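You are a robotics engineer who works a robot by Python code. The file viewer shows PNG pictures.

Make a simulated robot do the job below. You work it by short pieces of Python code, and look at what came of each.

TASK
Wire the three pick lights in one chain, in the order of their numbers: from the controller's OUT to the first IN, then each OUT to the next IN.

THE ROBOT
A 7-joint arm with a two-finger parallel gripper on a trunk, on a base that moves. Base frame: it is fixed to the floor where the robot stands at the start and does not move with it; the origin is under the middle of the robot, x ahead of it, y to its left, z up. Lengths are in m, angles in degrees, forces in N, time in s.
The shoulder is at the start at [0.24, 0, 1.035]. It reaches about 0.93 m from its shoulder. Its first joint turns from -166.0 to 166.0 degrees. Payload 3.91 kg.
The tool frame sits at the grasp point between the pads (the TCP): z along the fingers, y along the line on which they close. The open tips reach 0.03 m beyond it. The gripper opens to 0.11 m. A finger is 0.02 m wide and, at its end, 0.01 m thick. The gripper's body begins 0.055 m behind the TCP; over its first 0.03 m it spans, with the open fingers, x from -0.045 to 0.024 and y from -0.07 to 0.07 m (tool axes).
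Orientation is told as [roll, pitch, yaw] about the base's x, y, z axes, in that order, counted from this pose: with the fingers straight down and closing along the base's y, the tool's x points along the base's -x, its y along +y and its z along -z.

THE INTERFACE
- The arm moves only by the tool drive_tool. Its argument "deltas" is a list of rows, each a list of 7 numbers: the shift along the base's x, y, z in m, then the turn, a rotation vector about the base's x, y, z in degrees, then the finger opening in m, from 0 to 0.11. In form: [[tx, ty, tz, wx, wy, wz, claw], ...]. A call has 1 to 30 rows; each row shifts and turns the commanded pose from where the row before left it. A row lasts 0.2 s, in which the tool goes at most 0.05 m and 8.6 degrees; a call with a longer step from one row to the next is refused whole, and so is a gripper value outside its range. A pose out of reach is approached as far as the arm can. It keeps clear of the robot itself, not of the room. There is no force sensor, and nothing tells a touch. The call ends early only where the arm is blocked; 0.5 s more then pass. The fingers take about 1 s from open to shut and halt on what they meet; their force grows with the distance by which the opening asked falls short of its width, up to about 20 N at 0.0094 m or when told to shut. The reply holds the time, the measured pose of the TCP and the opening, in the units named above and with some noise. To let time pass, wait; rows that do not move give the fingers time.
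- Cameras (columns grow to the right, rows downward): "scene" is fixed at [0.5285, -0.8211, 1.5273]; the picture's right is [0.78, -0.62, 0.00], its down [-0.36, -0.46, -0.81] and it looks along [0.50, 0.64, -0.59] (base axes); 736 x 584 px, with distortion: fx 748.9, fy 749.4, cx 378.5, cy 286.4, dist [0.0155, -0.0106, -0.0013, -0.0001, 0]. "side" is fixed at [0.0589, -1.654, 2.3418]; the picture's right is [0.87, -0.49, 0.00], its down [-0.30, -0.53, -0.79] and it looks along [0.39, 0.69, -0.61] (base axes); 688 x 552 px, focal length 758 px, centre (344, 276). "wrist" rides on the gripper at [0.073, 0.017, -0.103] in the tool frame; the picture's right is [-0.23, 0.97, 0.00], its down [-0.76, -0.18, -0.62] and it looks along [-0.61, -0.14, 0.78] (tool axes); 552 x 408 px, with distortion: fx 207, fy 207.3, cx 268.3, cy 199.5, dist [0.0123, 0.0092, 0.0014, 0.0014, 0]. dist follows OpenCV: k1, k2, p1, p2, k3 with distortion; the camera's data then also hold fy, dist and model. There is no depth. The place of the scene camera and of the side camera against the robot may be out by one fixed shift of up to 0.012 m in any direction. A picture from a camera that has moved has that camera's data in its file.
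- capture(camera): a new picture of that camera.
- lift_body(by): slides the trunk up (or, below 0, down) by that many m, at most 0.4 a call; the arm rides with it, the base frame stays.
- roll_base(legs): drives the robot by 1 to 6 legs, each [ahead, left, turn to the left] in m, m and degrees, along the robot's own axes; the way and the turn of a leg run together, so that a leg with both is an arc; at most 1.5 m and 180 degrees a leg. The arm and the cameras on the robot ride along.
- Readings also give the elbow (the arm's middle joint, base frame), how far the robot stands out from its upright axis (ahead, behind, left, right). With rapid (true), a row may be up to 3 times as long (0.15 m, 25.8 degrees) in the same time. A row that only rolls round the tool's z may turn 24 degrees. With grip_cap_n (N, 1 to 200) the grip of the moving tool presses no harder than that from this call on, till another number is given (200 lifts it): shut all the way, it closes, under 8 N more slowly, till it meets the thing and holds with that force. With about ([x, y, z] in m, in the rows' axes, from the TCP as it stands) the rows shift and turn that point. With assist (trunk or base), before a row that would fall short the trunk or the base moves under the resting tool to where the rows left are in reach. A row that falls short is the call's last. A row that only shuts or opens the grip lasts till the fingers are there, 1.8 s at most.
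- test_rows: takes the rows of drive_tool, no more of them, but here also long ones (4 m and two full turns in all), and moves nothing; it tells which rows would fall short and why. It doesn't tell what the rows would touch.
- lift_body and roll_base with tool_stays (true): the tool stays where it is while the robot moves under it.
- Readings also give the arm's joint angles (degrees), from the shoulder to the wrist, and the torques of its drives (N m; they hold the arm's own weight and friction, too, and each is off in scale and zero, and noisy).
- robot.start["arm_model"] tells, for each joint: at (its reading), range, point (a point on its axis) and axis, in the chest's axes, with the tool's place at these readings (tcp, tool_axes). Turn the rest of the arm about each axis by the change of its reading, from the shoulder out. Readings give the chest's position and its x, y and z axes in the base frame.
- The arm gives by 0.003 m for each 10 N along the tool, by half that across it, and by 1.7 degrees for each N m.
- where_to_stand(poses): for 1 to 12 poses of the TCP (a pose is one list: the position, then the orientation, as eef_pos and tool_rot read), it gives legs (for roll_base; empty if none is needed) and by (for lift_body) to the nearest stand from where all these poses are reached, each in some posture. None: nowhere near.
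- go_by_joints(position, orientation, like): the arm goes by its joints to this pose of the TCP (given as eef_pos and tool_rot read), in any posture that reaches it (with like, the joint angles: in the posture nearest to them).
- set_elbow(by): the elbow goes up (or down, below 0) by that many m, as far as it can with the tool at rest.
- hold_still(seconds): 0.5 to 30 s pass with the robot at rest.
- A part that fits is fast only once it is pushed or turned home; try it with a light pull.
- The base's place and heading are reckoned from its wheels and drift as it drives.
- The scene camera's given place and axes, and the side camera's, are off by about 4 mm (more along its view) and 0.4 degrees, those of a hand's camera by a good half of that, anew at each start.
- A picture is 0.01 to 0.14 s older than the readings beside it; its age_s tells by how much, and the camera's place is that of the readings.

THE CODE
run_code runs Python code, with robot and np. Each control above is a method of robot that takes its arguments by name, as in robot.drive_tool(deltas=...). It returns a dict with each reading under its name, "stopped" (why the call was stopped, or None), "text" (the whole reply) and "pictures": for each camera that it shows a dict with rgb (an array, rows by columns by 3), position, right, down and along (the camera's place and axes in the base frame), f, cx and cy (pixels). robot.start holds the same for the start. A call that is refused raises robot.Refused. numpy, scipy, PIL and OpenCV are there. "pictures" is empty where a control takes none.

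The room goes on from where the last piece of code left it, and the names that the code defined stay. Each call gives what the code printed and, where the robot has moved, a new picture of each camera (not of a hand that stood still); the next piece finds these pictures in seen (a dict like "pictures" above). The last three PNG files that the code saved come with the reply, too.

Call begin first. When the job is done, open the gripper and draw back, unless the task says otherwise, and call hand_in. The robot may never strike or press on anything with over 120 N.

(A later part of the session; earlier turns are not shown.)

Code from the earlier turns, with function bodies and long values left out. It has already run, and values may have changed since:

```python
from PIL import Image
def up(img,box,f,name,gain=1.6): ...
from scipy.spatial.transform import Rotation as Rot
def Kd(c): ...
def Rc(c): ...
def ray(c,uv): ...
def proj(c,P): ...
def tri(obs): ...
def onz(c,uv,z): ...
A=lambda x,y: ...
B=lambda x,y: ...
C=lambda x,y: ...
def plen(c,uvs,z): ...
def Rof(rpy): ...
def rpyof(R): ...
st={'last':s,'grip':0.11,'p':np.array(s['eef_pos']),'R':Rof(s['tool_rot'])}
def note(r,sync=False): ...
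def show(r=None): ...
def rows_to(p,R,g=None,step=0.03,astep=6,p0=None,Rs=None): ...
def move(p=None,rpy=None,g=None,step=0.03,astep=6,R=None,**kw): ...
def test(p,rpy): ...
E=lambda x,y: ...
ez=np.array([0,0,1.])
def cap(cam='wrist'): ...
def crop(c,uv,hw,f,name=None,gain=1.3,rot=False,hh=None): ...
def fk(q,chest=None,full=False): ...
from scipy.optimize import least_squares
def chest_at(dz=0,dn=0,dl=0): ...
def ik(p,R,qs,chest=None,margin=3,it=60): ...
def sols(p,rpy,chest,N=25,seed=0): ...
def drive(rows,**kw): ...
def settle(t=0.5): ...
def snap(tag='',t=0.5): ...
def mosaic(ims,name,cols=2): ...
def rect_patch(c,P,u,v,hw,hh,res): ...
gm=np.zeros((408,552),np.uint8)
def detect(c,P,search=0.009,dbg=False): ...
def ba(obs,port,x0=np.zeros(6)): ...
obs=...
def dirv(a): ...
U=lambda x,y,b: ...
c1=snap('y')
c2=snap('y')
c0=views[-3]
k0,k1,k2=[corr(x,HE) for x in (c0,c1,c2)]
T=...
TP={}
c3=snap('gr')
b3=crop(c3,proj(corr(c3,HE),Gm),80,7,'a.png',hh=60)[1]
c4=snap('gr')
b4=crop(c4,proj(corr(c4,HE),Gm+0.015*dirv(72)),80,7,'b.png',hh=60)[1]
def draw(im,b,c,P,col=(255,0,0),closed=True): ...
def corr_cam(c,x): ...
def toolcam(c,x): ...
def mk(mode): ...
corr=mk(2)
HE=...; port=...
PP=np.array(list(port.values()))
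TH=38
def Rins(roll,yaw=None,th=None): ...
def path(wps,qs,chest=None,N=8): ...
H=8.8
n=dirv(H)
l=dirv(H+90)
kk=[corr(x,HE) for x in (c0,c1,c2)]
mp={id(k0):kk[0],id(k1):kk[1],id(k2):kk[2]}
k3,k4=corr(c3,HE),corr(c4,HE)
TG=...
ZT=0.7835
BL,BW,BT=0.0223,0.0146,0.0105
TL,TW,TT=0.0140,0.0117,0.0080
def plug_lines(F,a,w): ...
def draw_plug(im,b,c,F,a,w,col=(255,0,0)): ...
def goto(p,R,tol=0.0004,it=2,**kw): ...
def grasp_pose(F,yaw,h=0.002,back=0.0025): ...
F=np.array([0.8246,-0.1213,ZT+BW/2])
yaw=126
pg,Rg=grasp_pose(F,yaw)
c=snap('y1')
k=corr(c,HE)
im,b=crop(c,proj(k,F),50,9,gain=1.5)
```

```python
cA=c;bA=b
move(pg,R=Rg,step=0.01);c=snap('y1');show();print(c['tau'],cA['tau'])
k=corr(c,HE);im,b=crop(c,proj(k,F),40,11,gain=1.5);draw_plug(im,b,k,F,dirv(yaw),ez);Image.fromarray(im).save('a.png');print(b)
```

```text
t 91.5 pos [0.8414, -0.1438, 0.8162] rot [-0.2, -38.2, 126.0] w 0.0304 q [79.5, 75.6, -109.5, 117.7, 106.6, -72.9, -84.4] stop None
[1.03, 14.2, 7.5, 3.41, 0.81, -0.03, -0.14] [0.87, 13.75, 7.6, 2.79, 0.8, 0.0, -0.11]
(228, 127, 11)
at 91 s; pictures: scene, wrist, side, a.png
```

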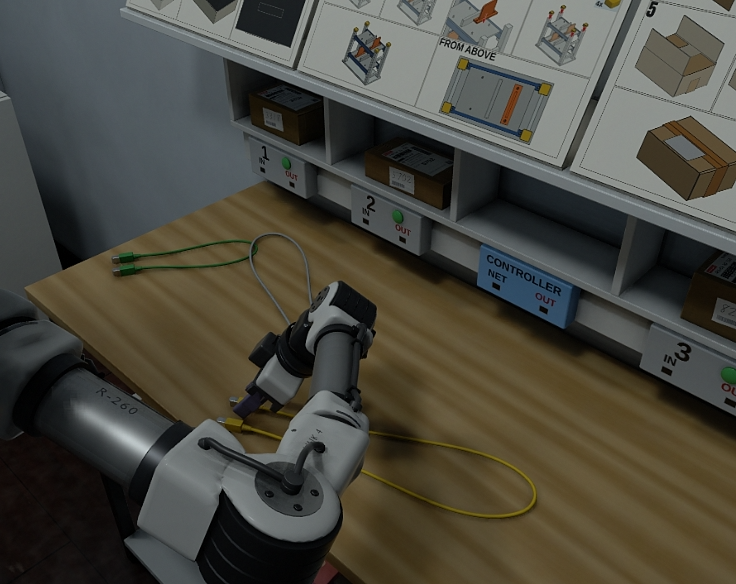

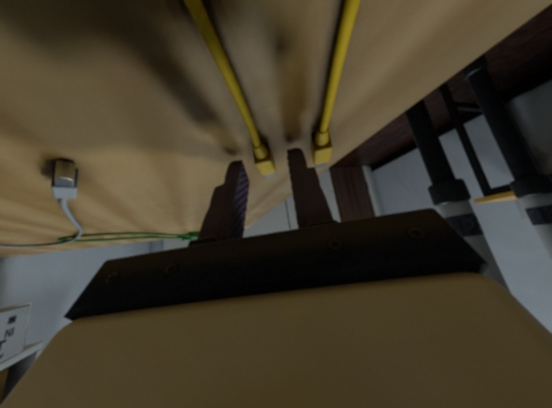

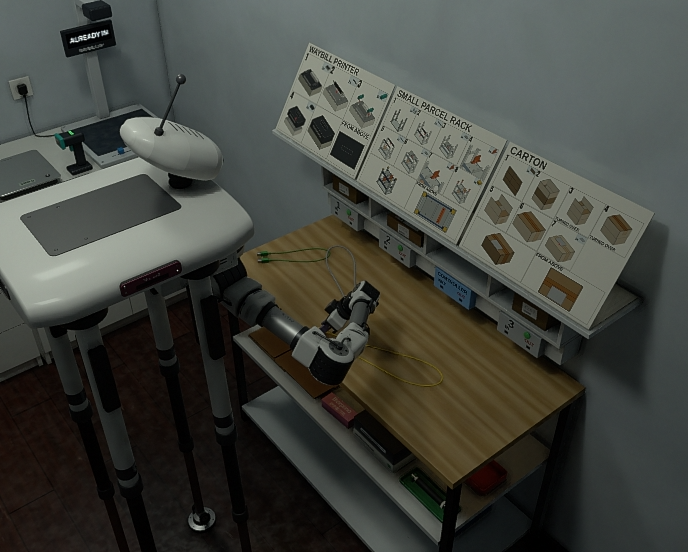

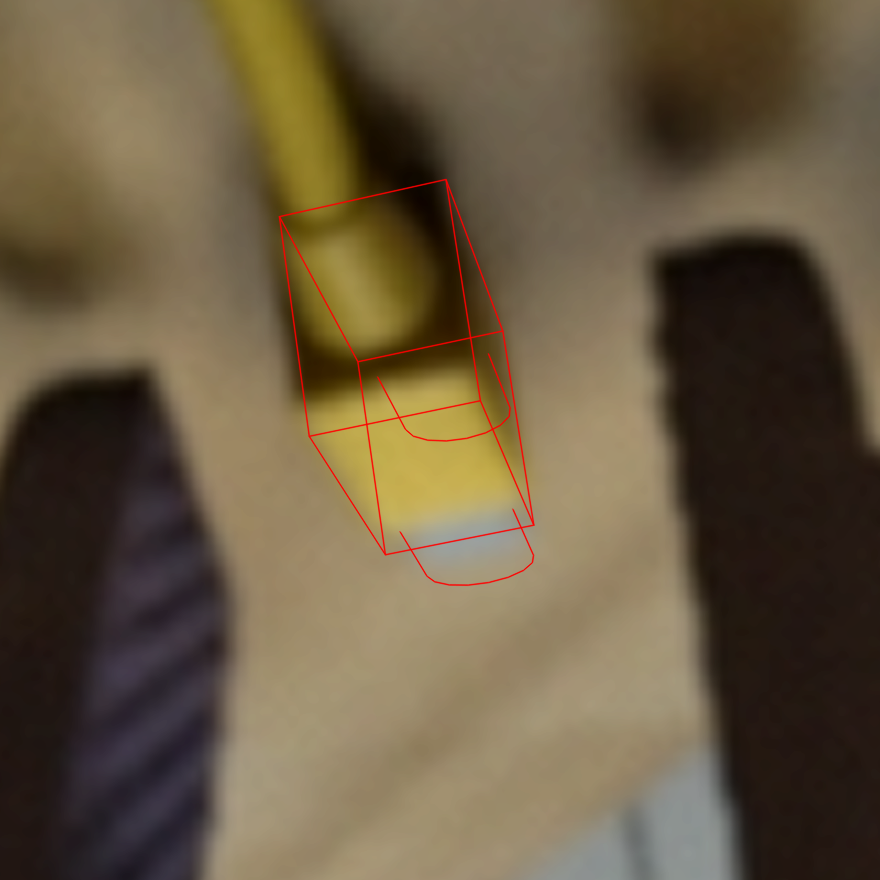

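```python
move(st['p']-0.0022*ez-0.0005*dirv(yaw+90));cB=snap('y1');show();print(cB['tau'])
move(g=0.016);r=drive([[0,0,0,0,0,0,0.0]],grip_cap_n=200);cC=snap('y1');show();print(cC['tau'])
move(st['p']+0.03*ez,step=0.01);cD=snap('y1');show()
ims=[crop(x,(268,167),32,10,gain=1.5)[0] for x in (cB,cC,cD)];mosaic(ims,'a.png',3)
```

```text
t 92.4 pos [0.8423, -0.1441, 0.8139] rot [-0.2, -38.2, 126.0] w 0.0304 q [79.5, 75.5, -109.7, 117.5, 106.4, -72.9, -84.5] stop None
[0.79, 13.91, 7.57, 3.45, 0.8, -0.02, -0.1]
t 94.5 pos [0.8422, -0.1441, 0.8139] rot [-0.3, -37.9, 126.2] w 0.0108 q [79.5, 75.6, -109.7, 117.7, 106.1, -72.7, -84.3] stop None
[0.78, 13.81, 7.46, 3.27, 0.78, -0.01, -0.11]
t 96.0 pos [0.8408, -0.1432, 0.8444] rot [-0.3, -38.0, 126.1] w 0.0108 q [79.7, 77.7, -107.0, 119.9, 108.6, -73.8, -82.5] stop None
at 96 s; pictures: scene, wrist, side, a.png
```

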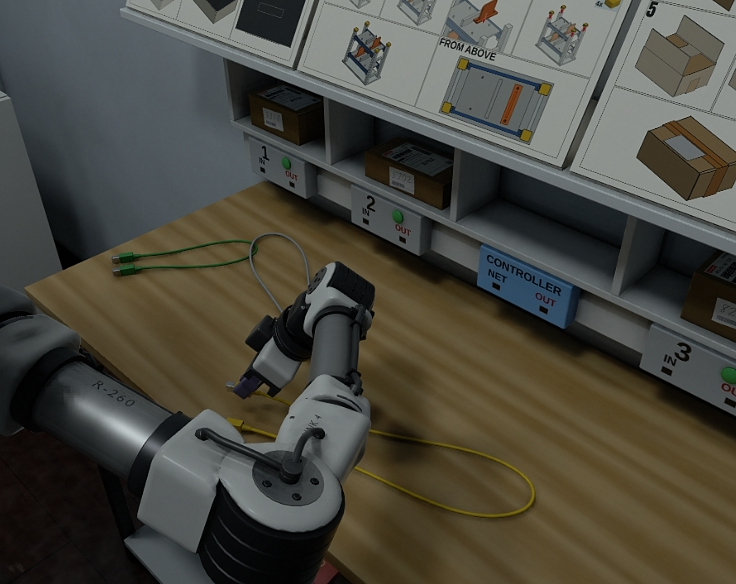

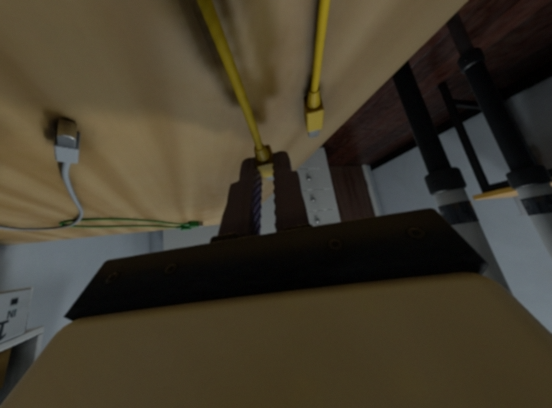

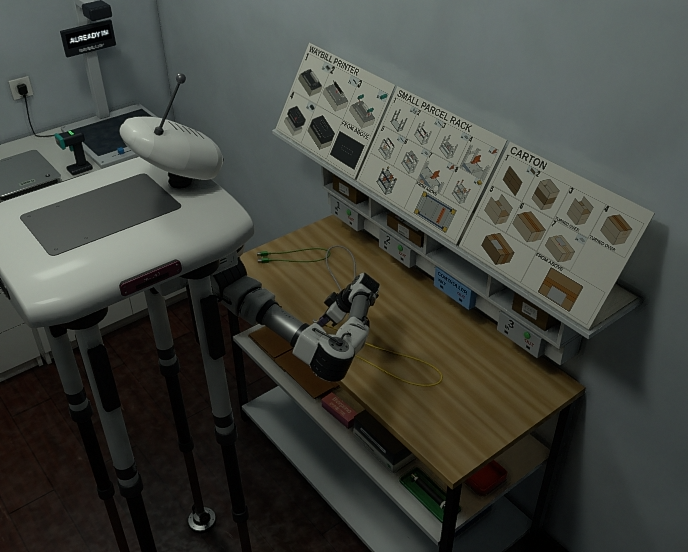

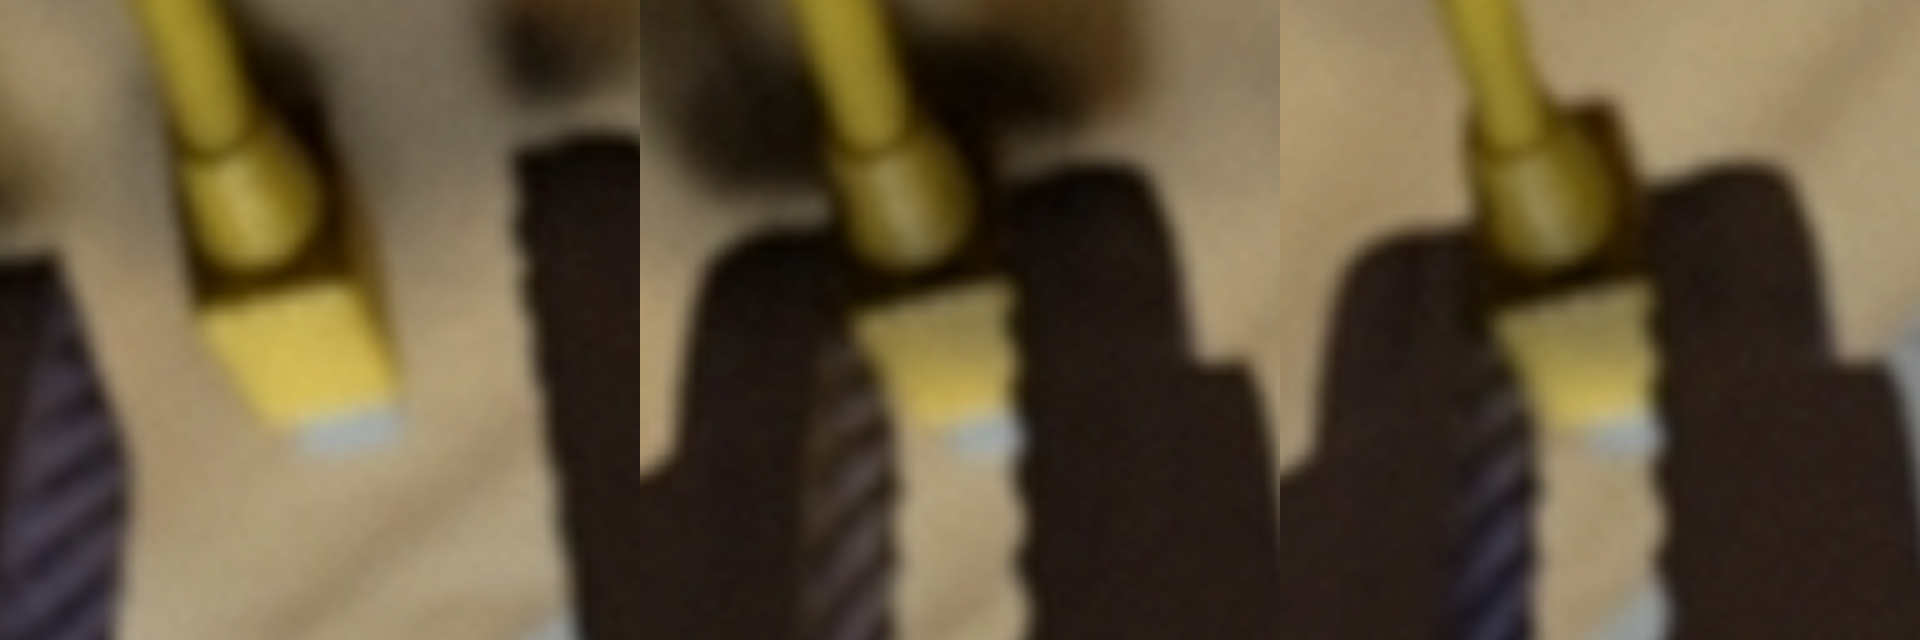

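```python
bB=(236,135,10)
cor={'rR':(-1,-1,1),'rL':(-1,1,1),'fR':(0,-1,1),'fL':(0,1,1),'rLb':(-1,1,-1),'rRb':(-1,-1,-1),'fLb':(0,1,-1)}
def cpt(F,a,w,key,dims=None):
    bl,bw,bt=dims if dims is not None else (BL,BW,BT)
    i,j,k_=cor[key];t=np.cross(w,a);return F+a*i*bl+t*j*bt/2+w*k_*bw/2
O=[]
for nm in ('rR','rL','fR','fL'):
    for a_,u in T['y1 '+nm]: O.append(({id(k0):0,id(k1):1,id(k2):2}[id(a_)],nm,u))
O+=[(3,'rR',U(338,388,bA)),(3,'rL',U(473,358,bA)),(3,'fR',U(408,520,bA)),(3,'fL',U(524,495,bA))]
O+=[(4,'rR',U(200,315,bB)),(4,'rL',U(357,283,bB)),(4,'fR',U(272,428,bB)),(4,'fL',U(398,402,bB)),(4,'rLb',U(322,100,bB))]
VV=[c0,c1,c2,cA,cB]
def pert(c,x):
    k=corr(c,HE);R=Rot.from_rotvec(x[3:]).as_matrix();d=dict(k)
    d['position']=c['eef']+x[:3]+R@(k['position']-c['eef']);d['right'],d['down'],d['along']=(R@Rc(k).T).T;return d
def f(x):
    a=dirv(x[3]*1e3);res=[];ks=[pert(c,x[7+6*i:13+6*i]) for i,c in enumerate(VV)]
    for i,nm,u in O: res+=list((proj(ks[i],cpt(x[:3],a,ez,nm,x[4:7]))-u)/0.4)
    for i in range(len(VV)): res+=list(x[7+6*i:10+6*i]/0.0007)+list(x[10+6*i:13+6*i]/np.radians(0.15))
    res+=[(x[5]-BW)/0.0005]
    return res
o=least_squares(f,np.r_[F,0.126,BL,BW,BT,np.zeros(30)],x_scale=1e-3);x=o.x;print(x[:7],np.sqrt(np.mean(np.square(o.fun))));print(x[7:].reshape(-1,6)*1e3)
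RB=Rot.from_rotvec(x[-3:]).as_matrix()@Rof(cB['rpy']);pB=cB['eef']+x[-6:-3]
Ft=RB.T@(x[:3]-pB);at=RB.T@dirv(x[3]*1e3);wt=RB.T@ez;print(Ft,at,wt)
print(pB-0*ez, (x[:3]-pB)@dirv(126),(x[:3]-pB)[2])
move([0.87,-0.17,0.89],[0,-38,110])
move([0.95,-0.24,0.90],[0,-38,60])
move([1.02,-0.32,0.915],[0,-38,H]);c=snap('carry');show()
```

```text
[ 0.8246 -0.1204  0.789   0.1267  0.0222  0.014   0.0106] 0.7221387679913046
[[ 0.5218  0.4411 -0.0886  0.2284 -0.6024  0.3962]
 [-0.0009 -0.1026  0.1041 -0.6574  0.2199 -0.3868]
 [-0.6743 -0.5037 -0.6181  0.006   1.4048 -1.3172]
 [ 0.341   0.1739 -0.0343  0.1669 -0.3205 -0.0231]
 [-0.1876 -0.0087  0.6369 -0.5787 -0.2994  0.8512]]
[-0.0074  0.0003  0.0383] [-0.7862  0.0144  0.6178] [-0.6179 -0.0026 -0.7863]
[ 0.8421 -0.1441  0.8145] 0.029505381615281462 -0.025523471280531895
t 102.4 pos [1.0193, -0.3192, 0.9169] rot [0.1, -37.9, 8.7] w 0.0108 q [92.7, 86.6, -99.1, 122.8, 59.2, -52.6, 39.3] stop None
at 102 s; pictures: scene, wrist, side
```

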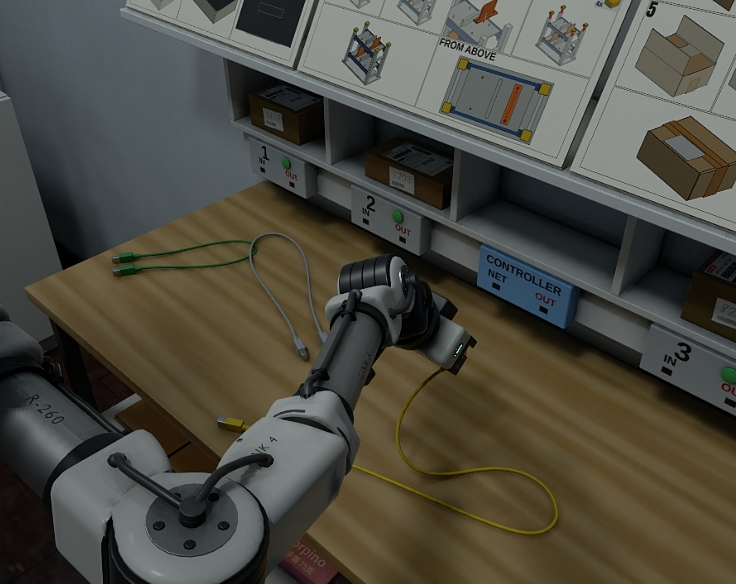

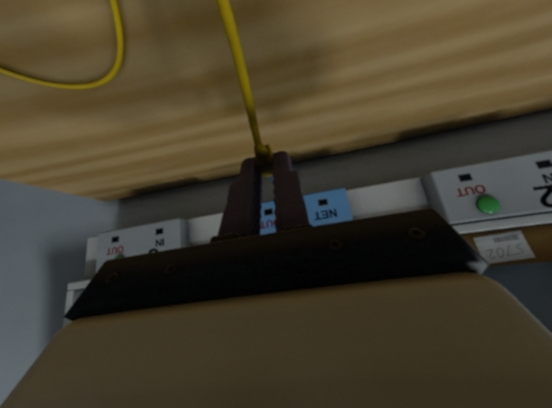

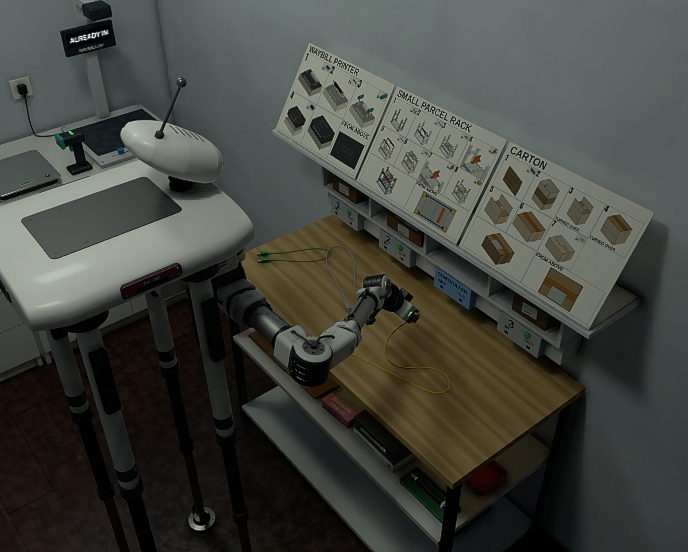

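```python
hand={'F':np.array([-0.0074,0.0,0.0383]),'a':np.array([-0.787,0,0.617]),'w':np.array([-0.617,0,-0.787])}
def tool_for(F,a,w):
    Mt=np.array([hand['a'],hand['w'],np.cross(hand['a'],hand['w'])]).T;u,_,vt=np.linalg.svd(Mt);Mt=u@vt
    R=np.array([a,w,np.cross(a,w)]).T@Mt.T
    return F-R@hand['F'],R
def wroll(roll,a=None): 
    a=n if a is None else a
    return Rot.from_rotvec(a*np.radians(roll)).apply(ez)
def plan(poses,step=0.03,astep=6):
    rows=[];p0,Rs=st['p'],st['R']
    for p,R in poses:
        rows+=rows_to(p,R,step=step,astep=astep,p0=p0,Rs=Rs);p0,Rs=p,R
    return rows
def check(poses): return robot.test_rows(deltas=plan(poses,0.1,15))['text']
P=port['cout'].copy();P[2]=0.894
ps=[tool_for(P-0.12*n+0.01*ez,n,wroll(r_)) for r_ in (0,-30,-60,-90)]
print(check(ps+[tool_for(P,n,l)]))
r=drive(plan(ps));c=snap('roll');print(r['text'])
```

```text
every row is in reach
time_s: 106.2
eef_pos: [1.05, -0.3162, 0.9052]
tool_rot: [-90.3, 0.1, 46.9]
gripper_width: 0.0108
joint angles: [53.3, 94.1, -134.2, 114.6, 1.4, -110.6, 44.6]
joint torques: [0.94, 17.55, 6.51, 0.88, -0.58, -0.78, -0.15]
elbow: [0.7996, -0.4201, 1.1504]
joints allow a turn about the tool's z of: [360.0, -230.0]
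trunk travel left (down, up): [-0.668, 0.014]
robot x, y, heading: [0.2907, -0.2182, 8.1]
stands out: [0.767, 0.34, 0.34, 0.353]
chest position: [0.4265, -0.1976, 1.1478]
chest axes: [[0.9895, 0.1449, -0.0001], [-0.1449, 0.9895, -0.0001], [0.0001, 0.0001, 1.0]]
at 108 s; pictures: scene, wrist, side
```

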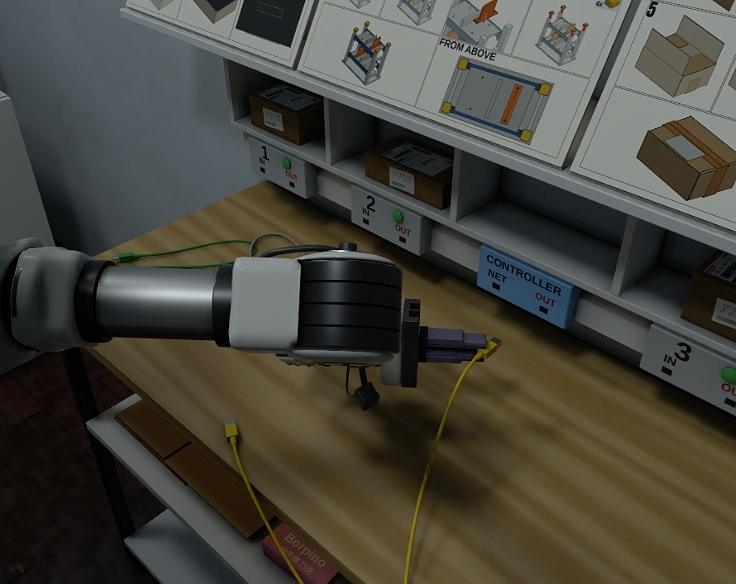

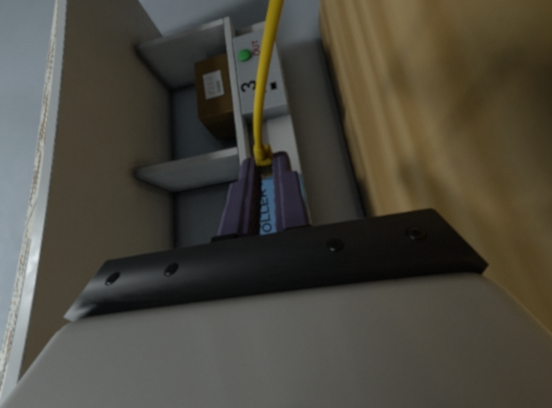

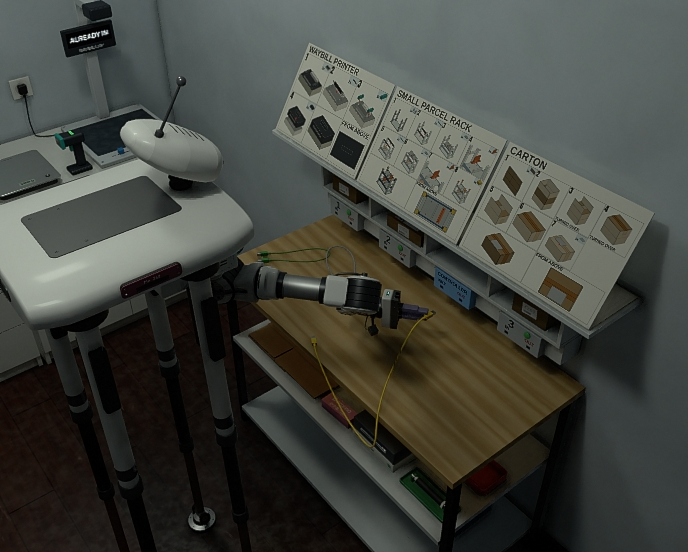

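```python
S=seen['scene'];D=seen['side']
crop(D,(375,380),90,6,'a.png',gain=1.8)
ks=S;im,b=crop(S,(490,348),35,12,gain=1.8)
Rn=Rof(c['rpy']);Fw=c['eef']+Rn@hand['F'];draw_plug(im,b,S,Fw,Rn@hand['a'],Rn@hand['w'])
im2,b2=crop(S,(232,435),35,12,gain=1.8)
mosaic([im,im2],'b.png')
print(onz(S,(231,428),0.788),onz(S,(231,428),0.788)@n)
print(tri([(S,(280,545)),(D,(341,395))]))
```

```text
[ 0.8072 -0.1517  0.788 ] 0.7745216769144169
(array([ 0.798 , -0.3066,  0.7098]), [12.8, 5.5])
at 108 s; pictures: a.png, b.png
```

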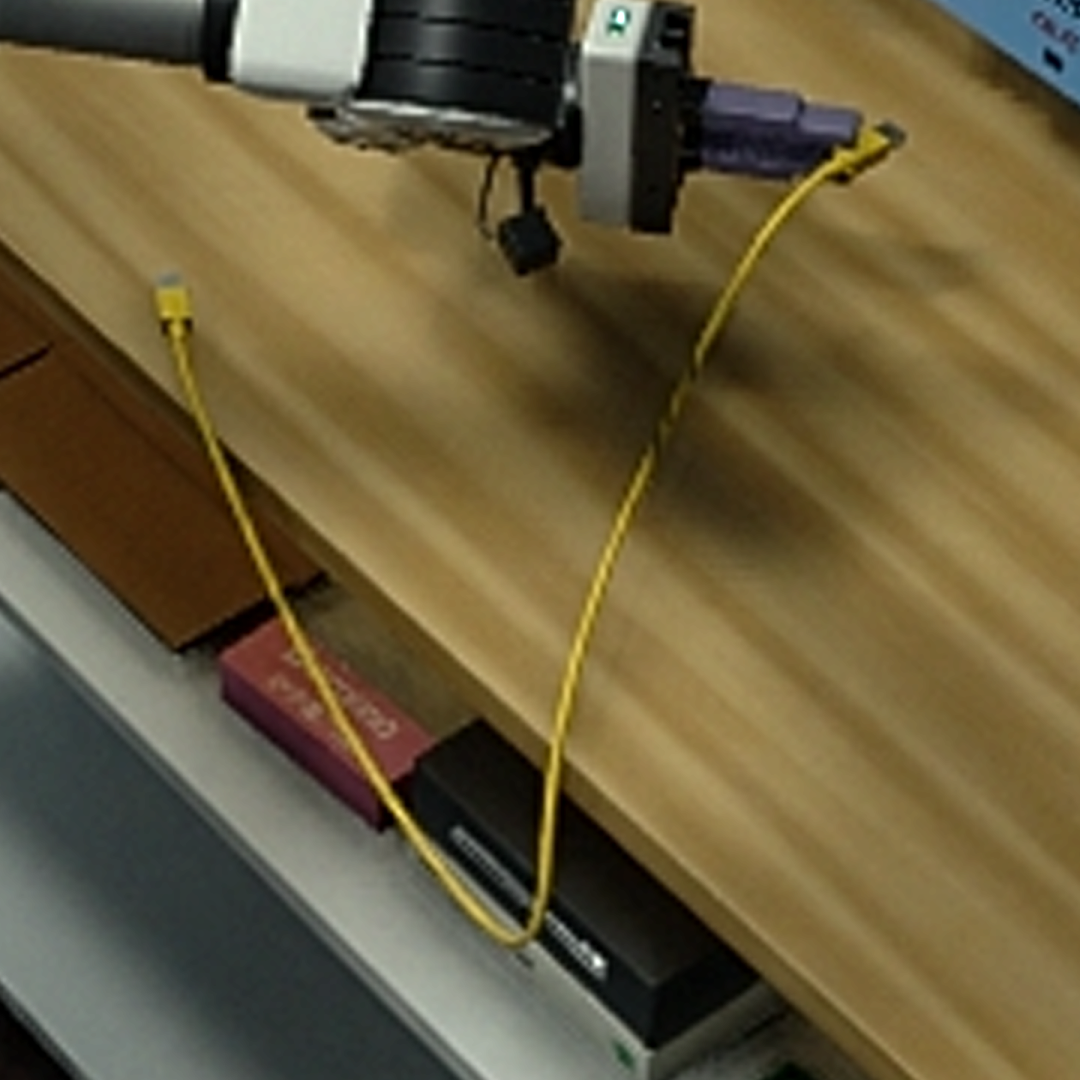

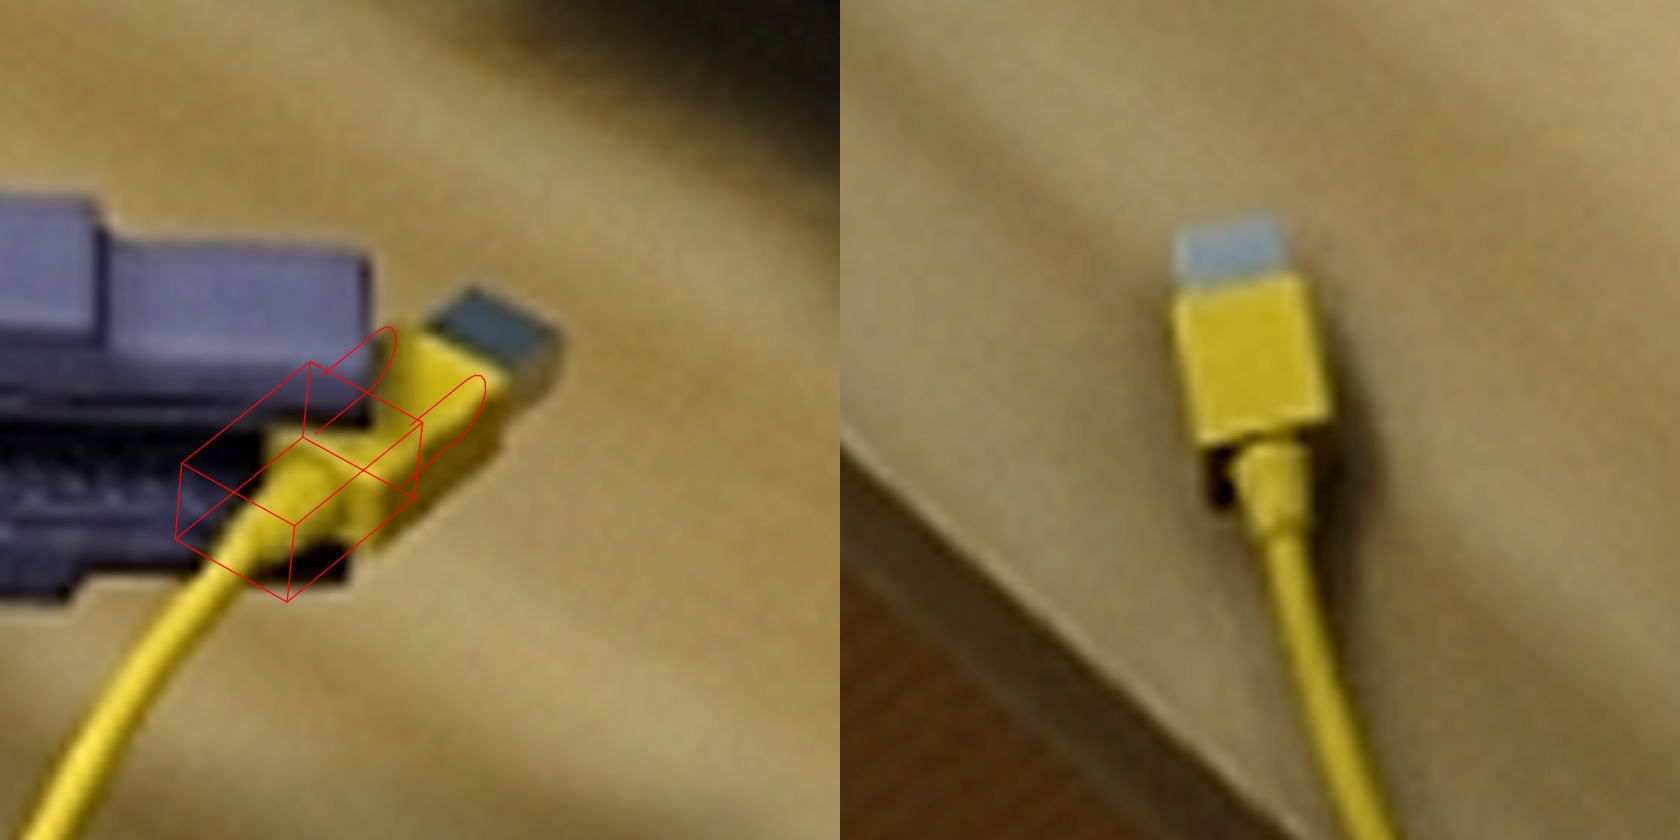

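```python
def snap2(tag='',t=0.5,ns=3):
    c=snap(tag,t)
    ims=[c['rgb'].astype(float)]+[cap()['rgb'].astype(float) for _ in range(ns-1)]
    c['rgb']=np.round(np.mean(ims,axis=0)).astype(np.uint8)
    S=cap('scene');ims=[S['rgb'].astype(float)]+[cap('scene')['rgb'].astype(float) for _ in range(ns-1)]
    S['rgb']=np.round(np.mean(ims,axis=0)).astype(np.uint8);c['S']=S
    return c
def handpose(c):
    R=Rof(c['rpy']);return c['eef']+R@hand['F'],R@hand['a'],R@hand['w']
p,R=tool_for(P-0.03*n+0.035*ez,n,l);move(p,R=R,step=0.015);c=snap2('ins');show()
k=corr(c,HE);im,b=crop(c,(280,170),60,8,gain=1.5);draw_plug(im,b,k,*handpose(c))
def draw_port(im,b,k,P,col=(0,255,0)): draw(im,b,k,np.array([P+l*i*0.0063+ez*j*0.0043 for i,j in ((-1,-1),(1,-1),(1,1),(-1,1))]),col)
draw_port(im,b,k,P);Image.fromarray(im).save('a.png')
```

```text
t 111.8 pos [1.14, -0.3015, 0.9295] rot [-90.3, 0.1, 46.8] w 0.0107 q [47.6, 93.9, -128.3, 100.4, 5.3, -101.1, 39.1] stop None
at 112 s; pictures: scene, wrist, side, a.png
```

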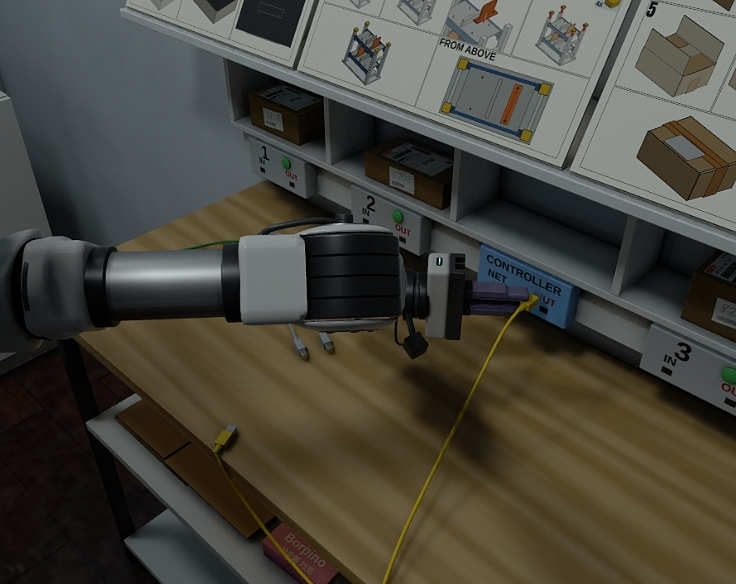

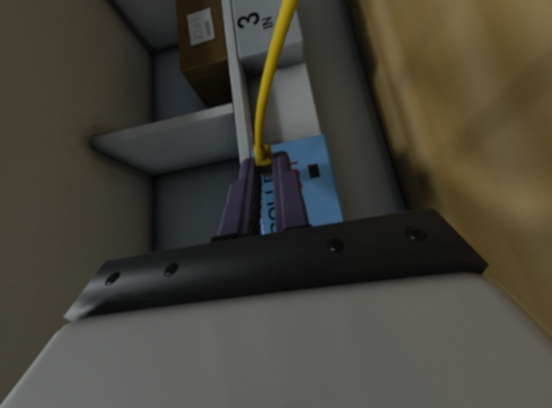

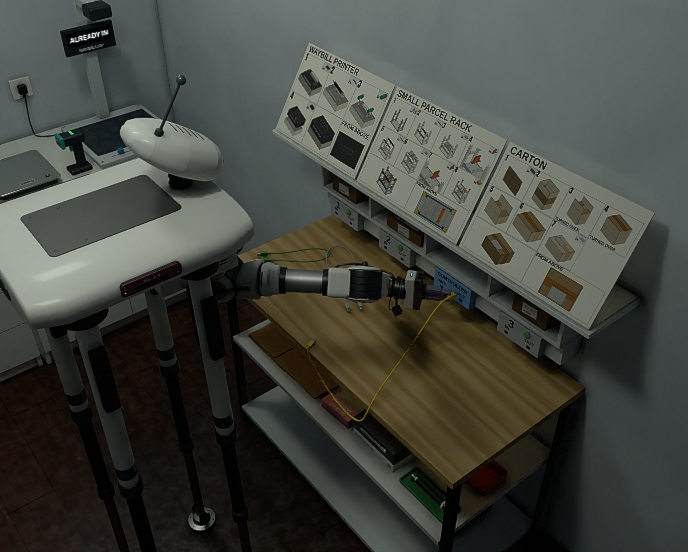

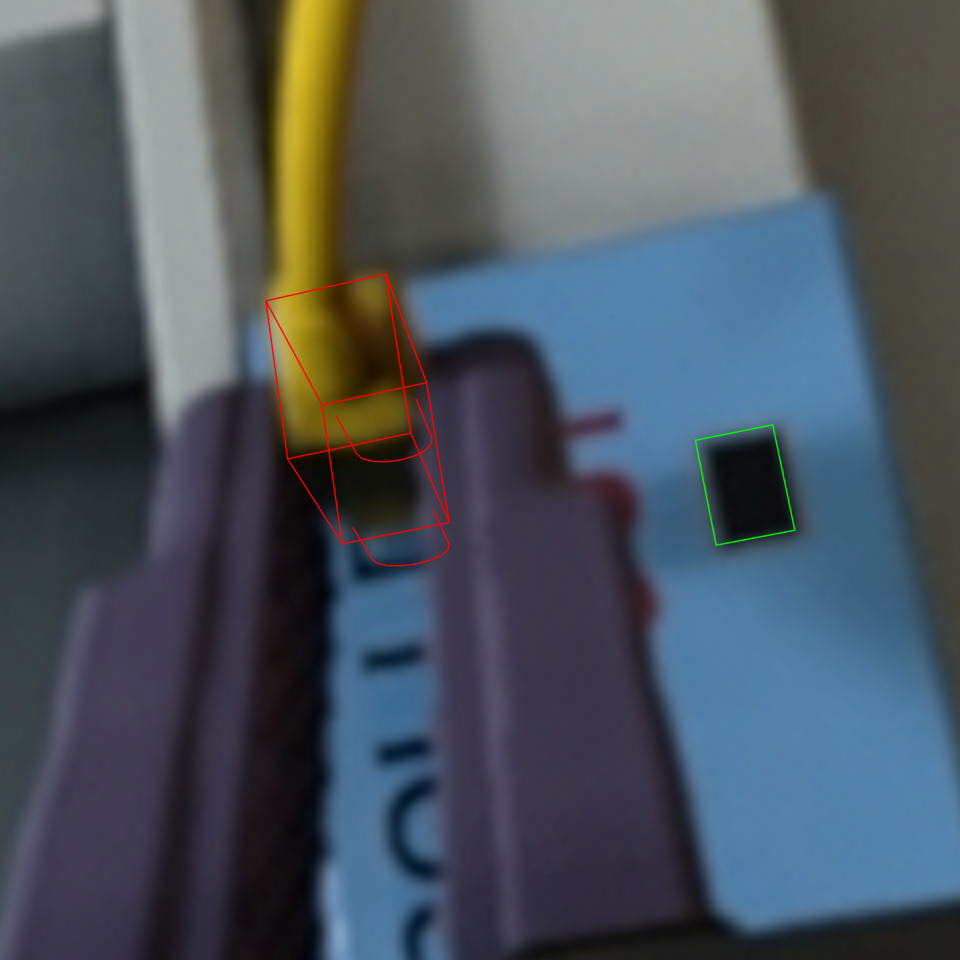

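```python
BW=0.0142;BT=0.0106;BL=0.0222
im,b=crop(c,(265,163),22,20,gain=2.2);im1=im.copy();draw_plug(im1,b,k,*handpose(c))
imD,_=crop(cD,(265,163),22,20,gain=1.6);imD1=imD.copy();draw_plug(imD1,b,corr(cD,HE),*handpose(cD))
mosaic([im,im1,imD,imD1],'a.png');print(b)
D=None
gm0=gm.copy();gm[:]=0
D=detect(k,P,0.003);print(D['x'],D['Q']-P)
im,bs=crop(c['S'],(535,303),25,18,'b.png',gain=1.8);print(bs)
```

```text
(243, 141, 20)
[-0.7705  0.5431  6.3573  4.8171  1.5373  2.6544 93.4559  0.9485  0.987  -0.3026] [-0.0001  0.0008 -0.0005]
(510, 278, 18)
at 112 s; pictures: a.png, b.png
```

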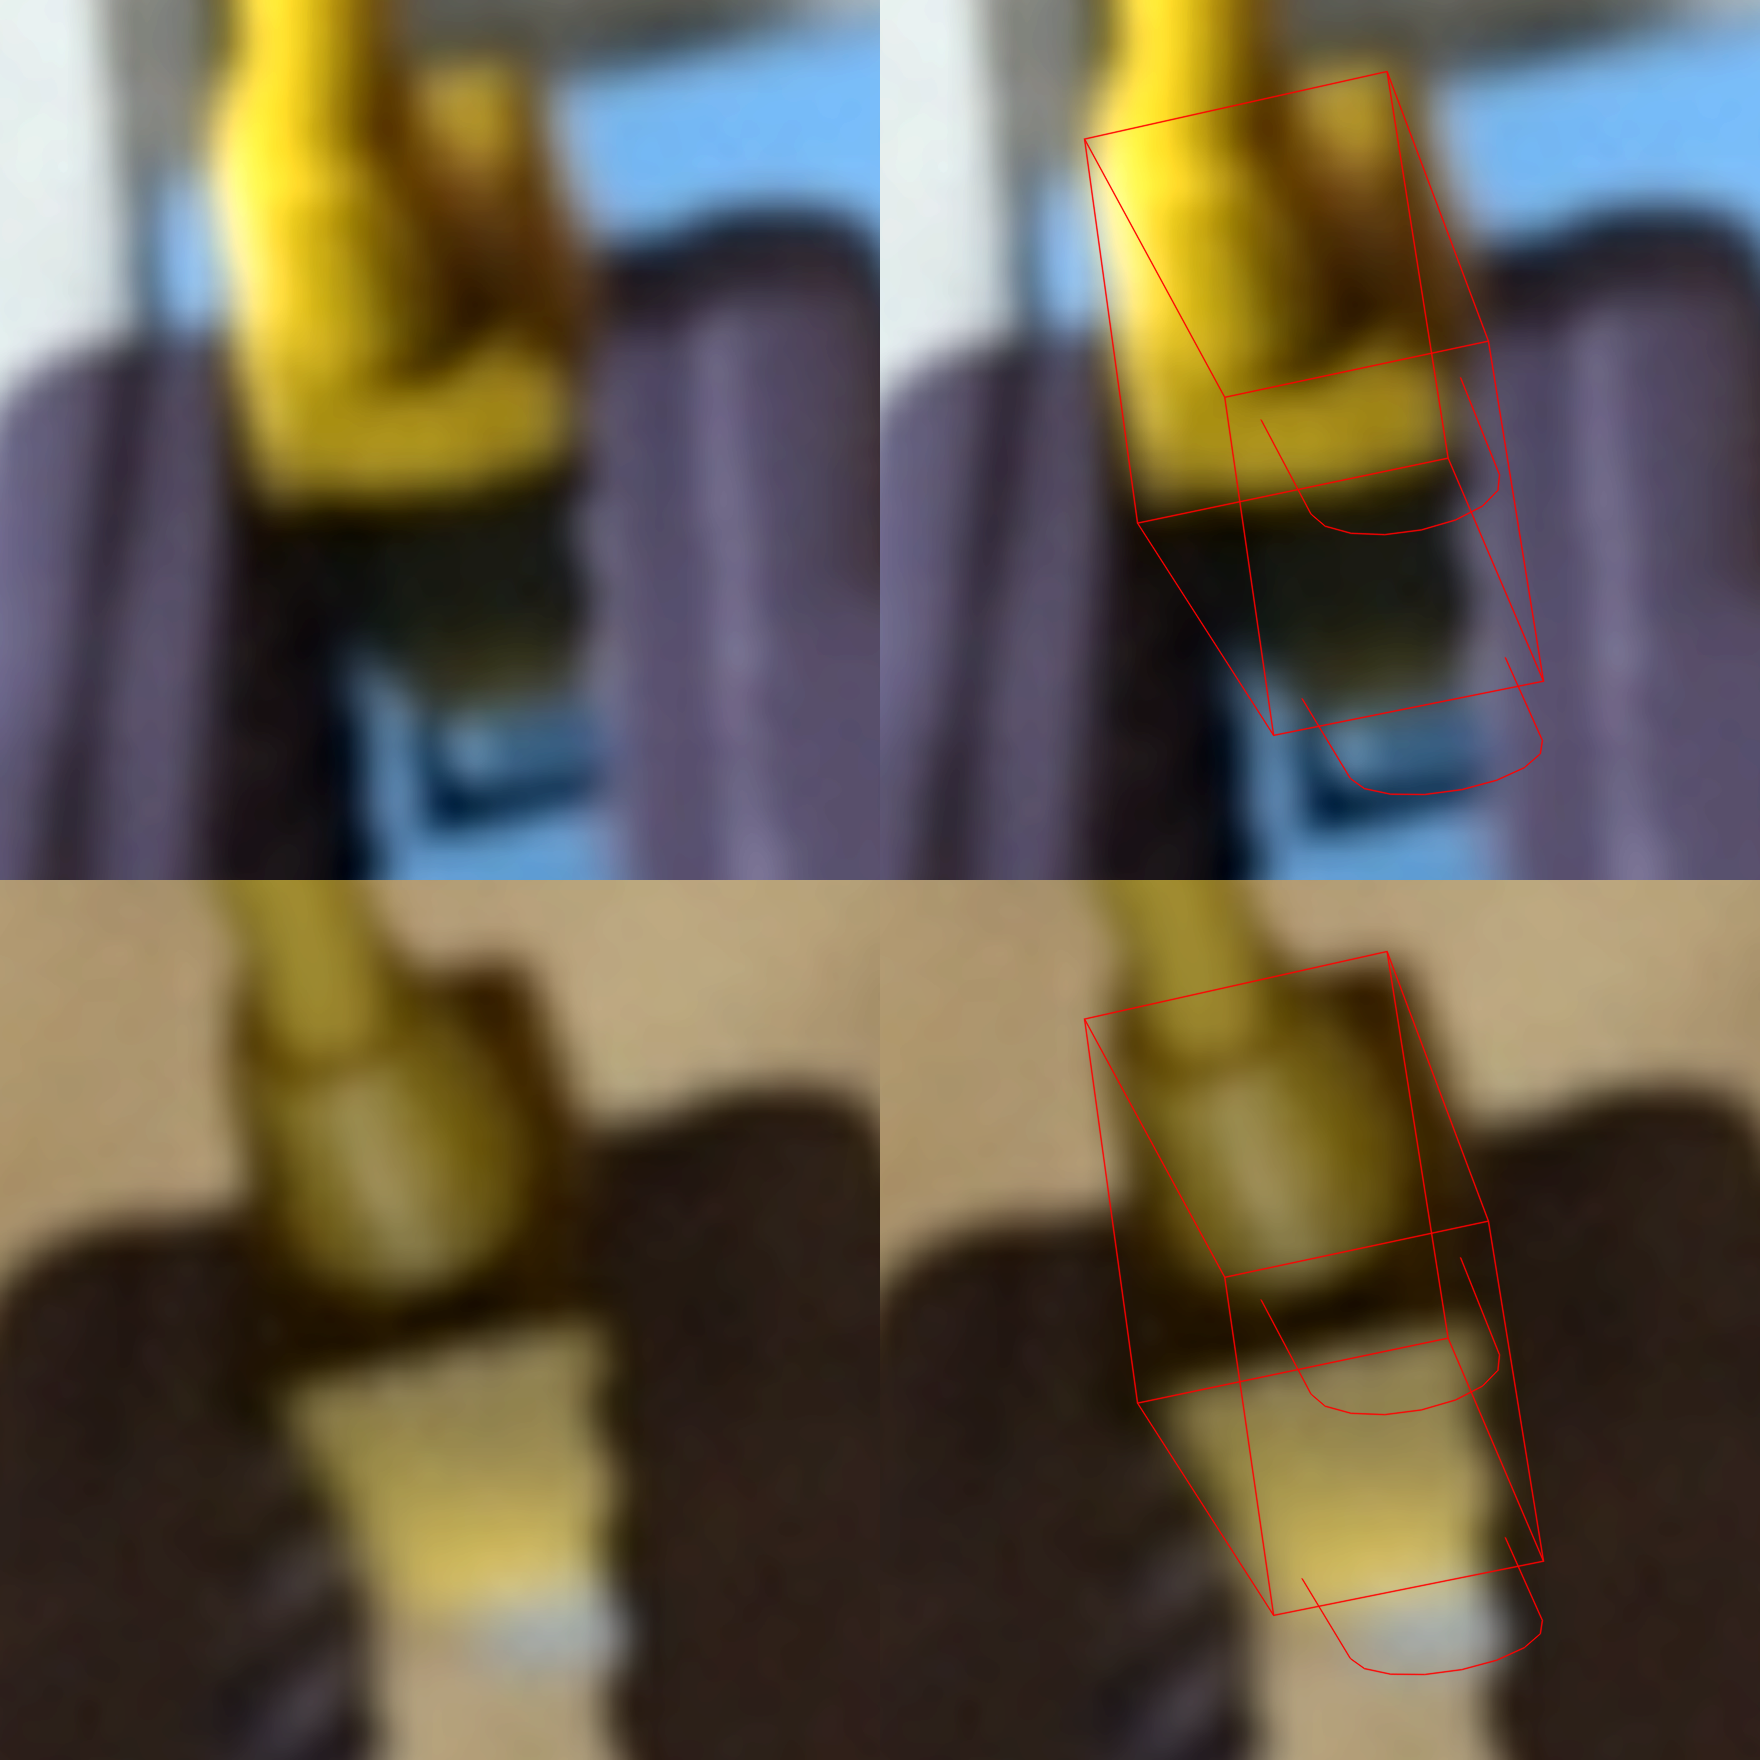

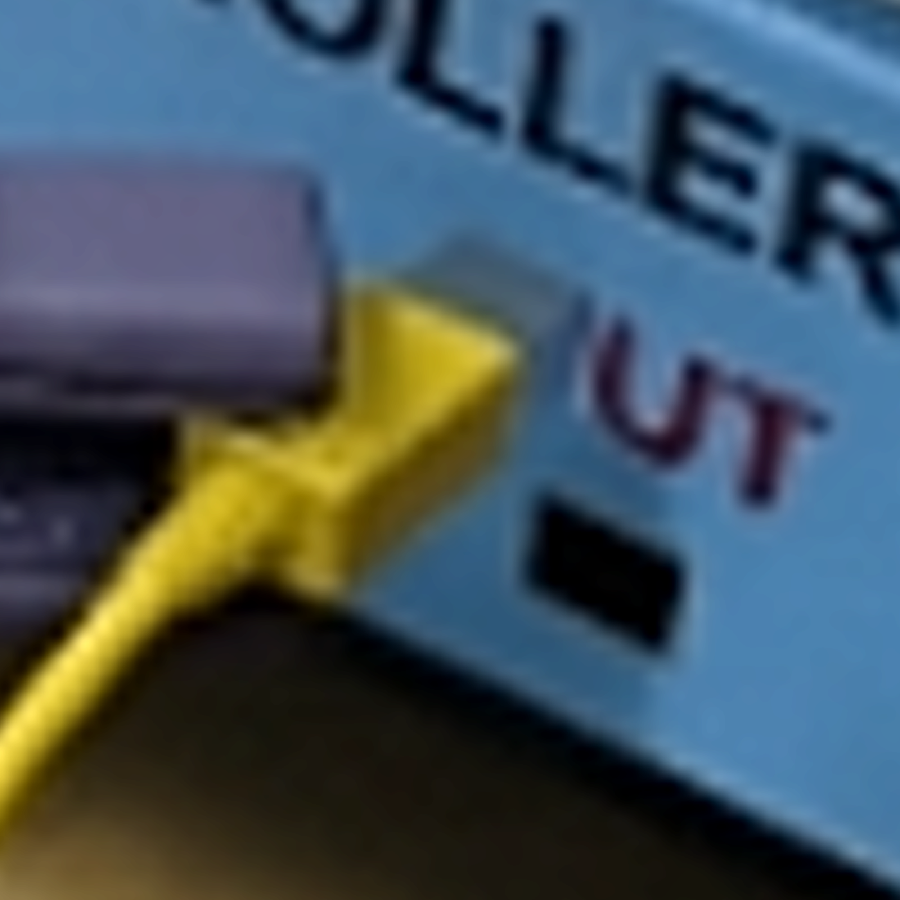

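```python
hand['F'][1]=0.0004
Q=D['Q'].copy();cref=c;Qref=Q.copy()
p,R=tool_for(Q-0.019*n,n,l);move(p,R=R,step=0.008);c=snap2('ins');show();print(p,handpose(c)[0]-Q,c['tau'])
def rectview(c,Q,hw=0.06,hh=0.04,res=0.0002,gain=1.5):
    im,Ag,Bg,uv=rect_patch(corr(c,HE),Q,-l,-ez,hw,hh,res);return np.clip(im*gain,0,255).astype(np.uint8)
mosaic([rectview(cref,Q),rectview(c,Q)],'a.png')
k=corr(c,HE);im,b=crop(c,(270,168),35,12,gain=1.8);draw_plug(im,b,k,*handpose(c));draw_port(im,b,k,Q)
im2,bs=crop(c['S'],(535,310),21,20,gain=1.8);mosaic([im,im2],'b.png');print(bs)
```

```text
t 113.6 pos [1.1505, -0.3006, 0.8947] rot [-90.3, 0.1, 46.8] w 0.0107 q [45.0, 91.5, -130.3, 95.4, 5.2, -99.6, 40.8] stop None
[ 1.1507 -0.3007  0.8939] [-0.019  -0.0029  0.001 ] [0.66, 20.81, 6.82, 0.14, -0.72, -0.66, -0.15]
(514, 289, 20)
at 114 s; pictures: scene, wrist, side, a.png, b.png
```

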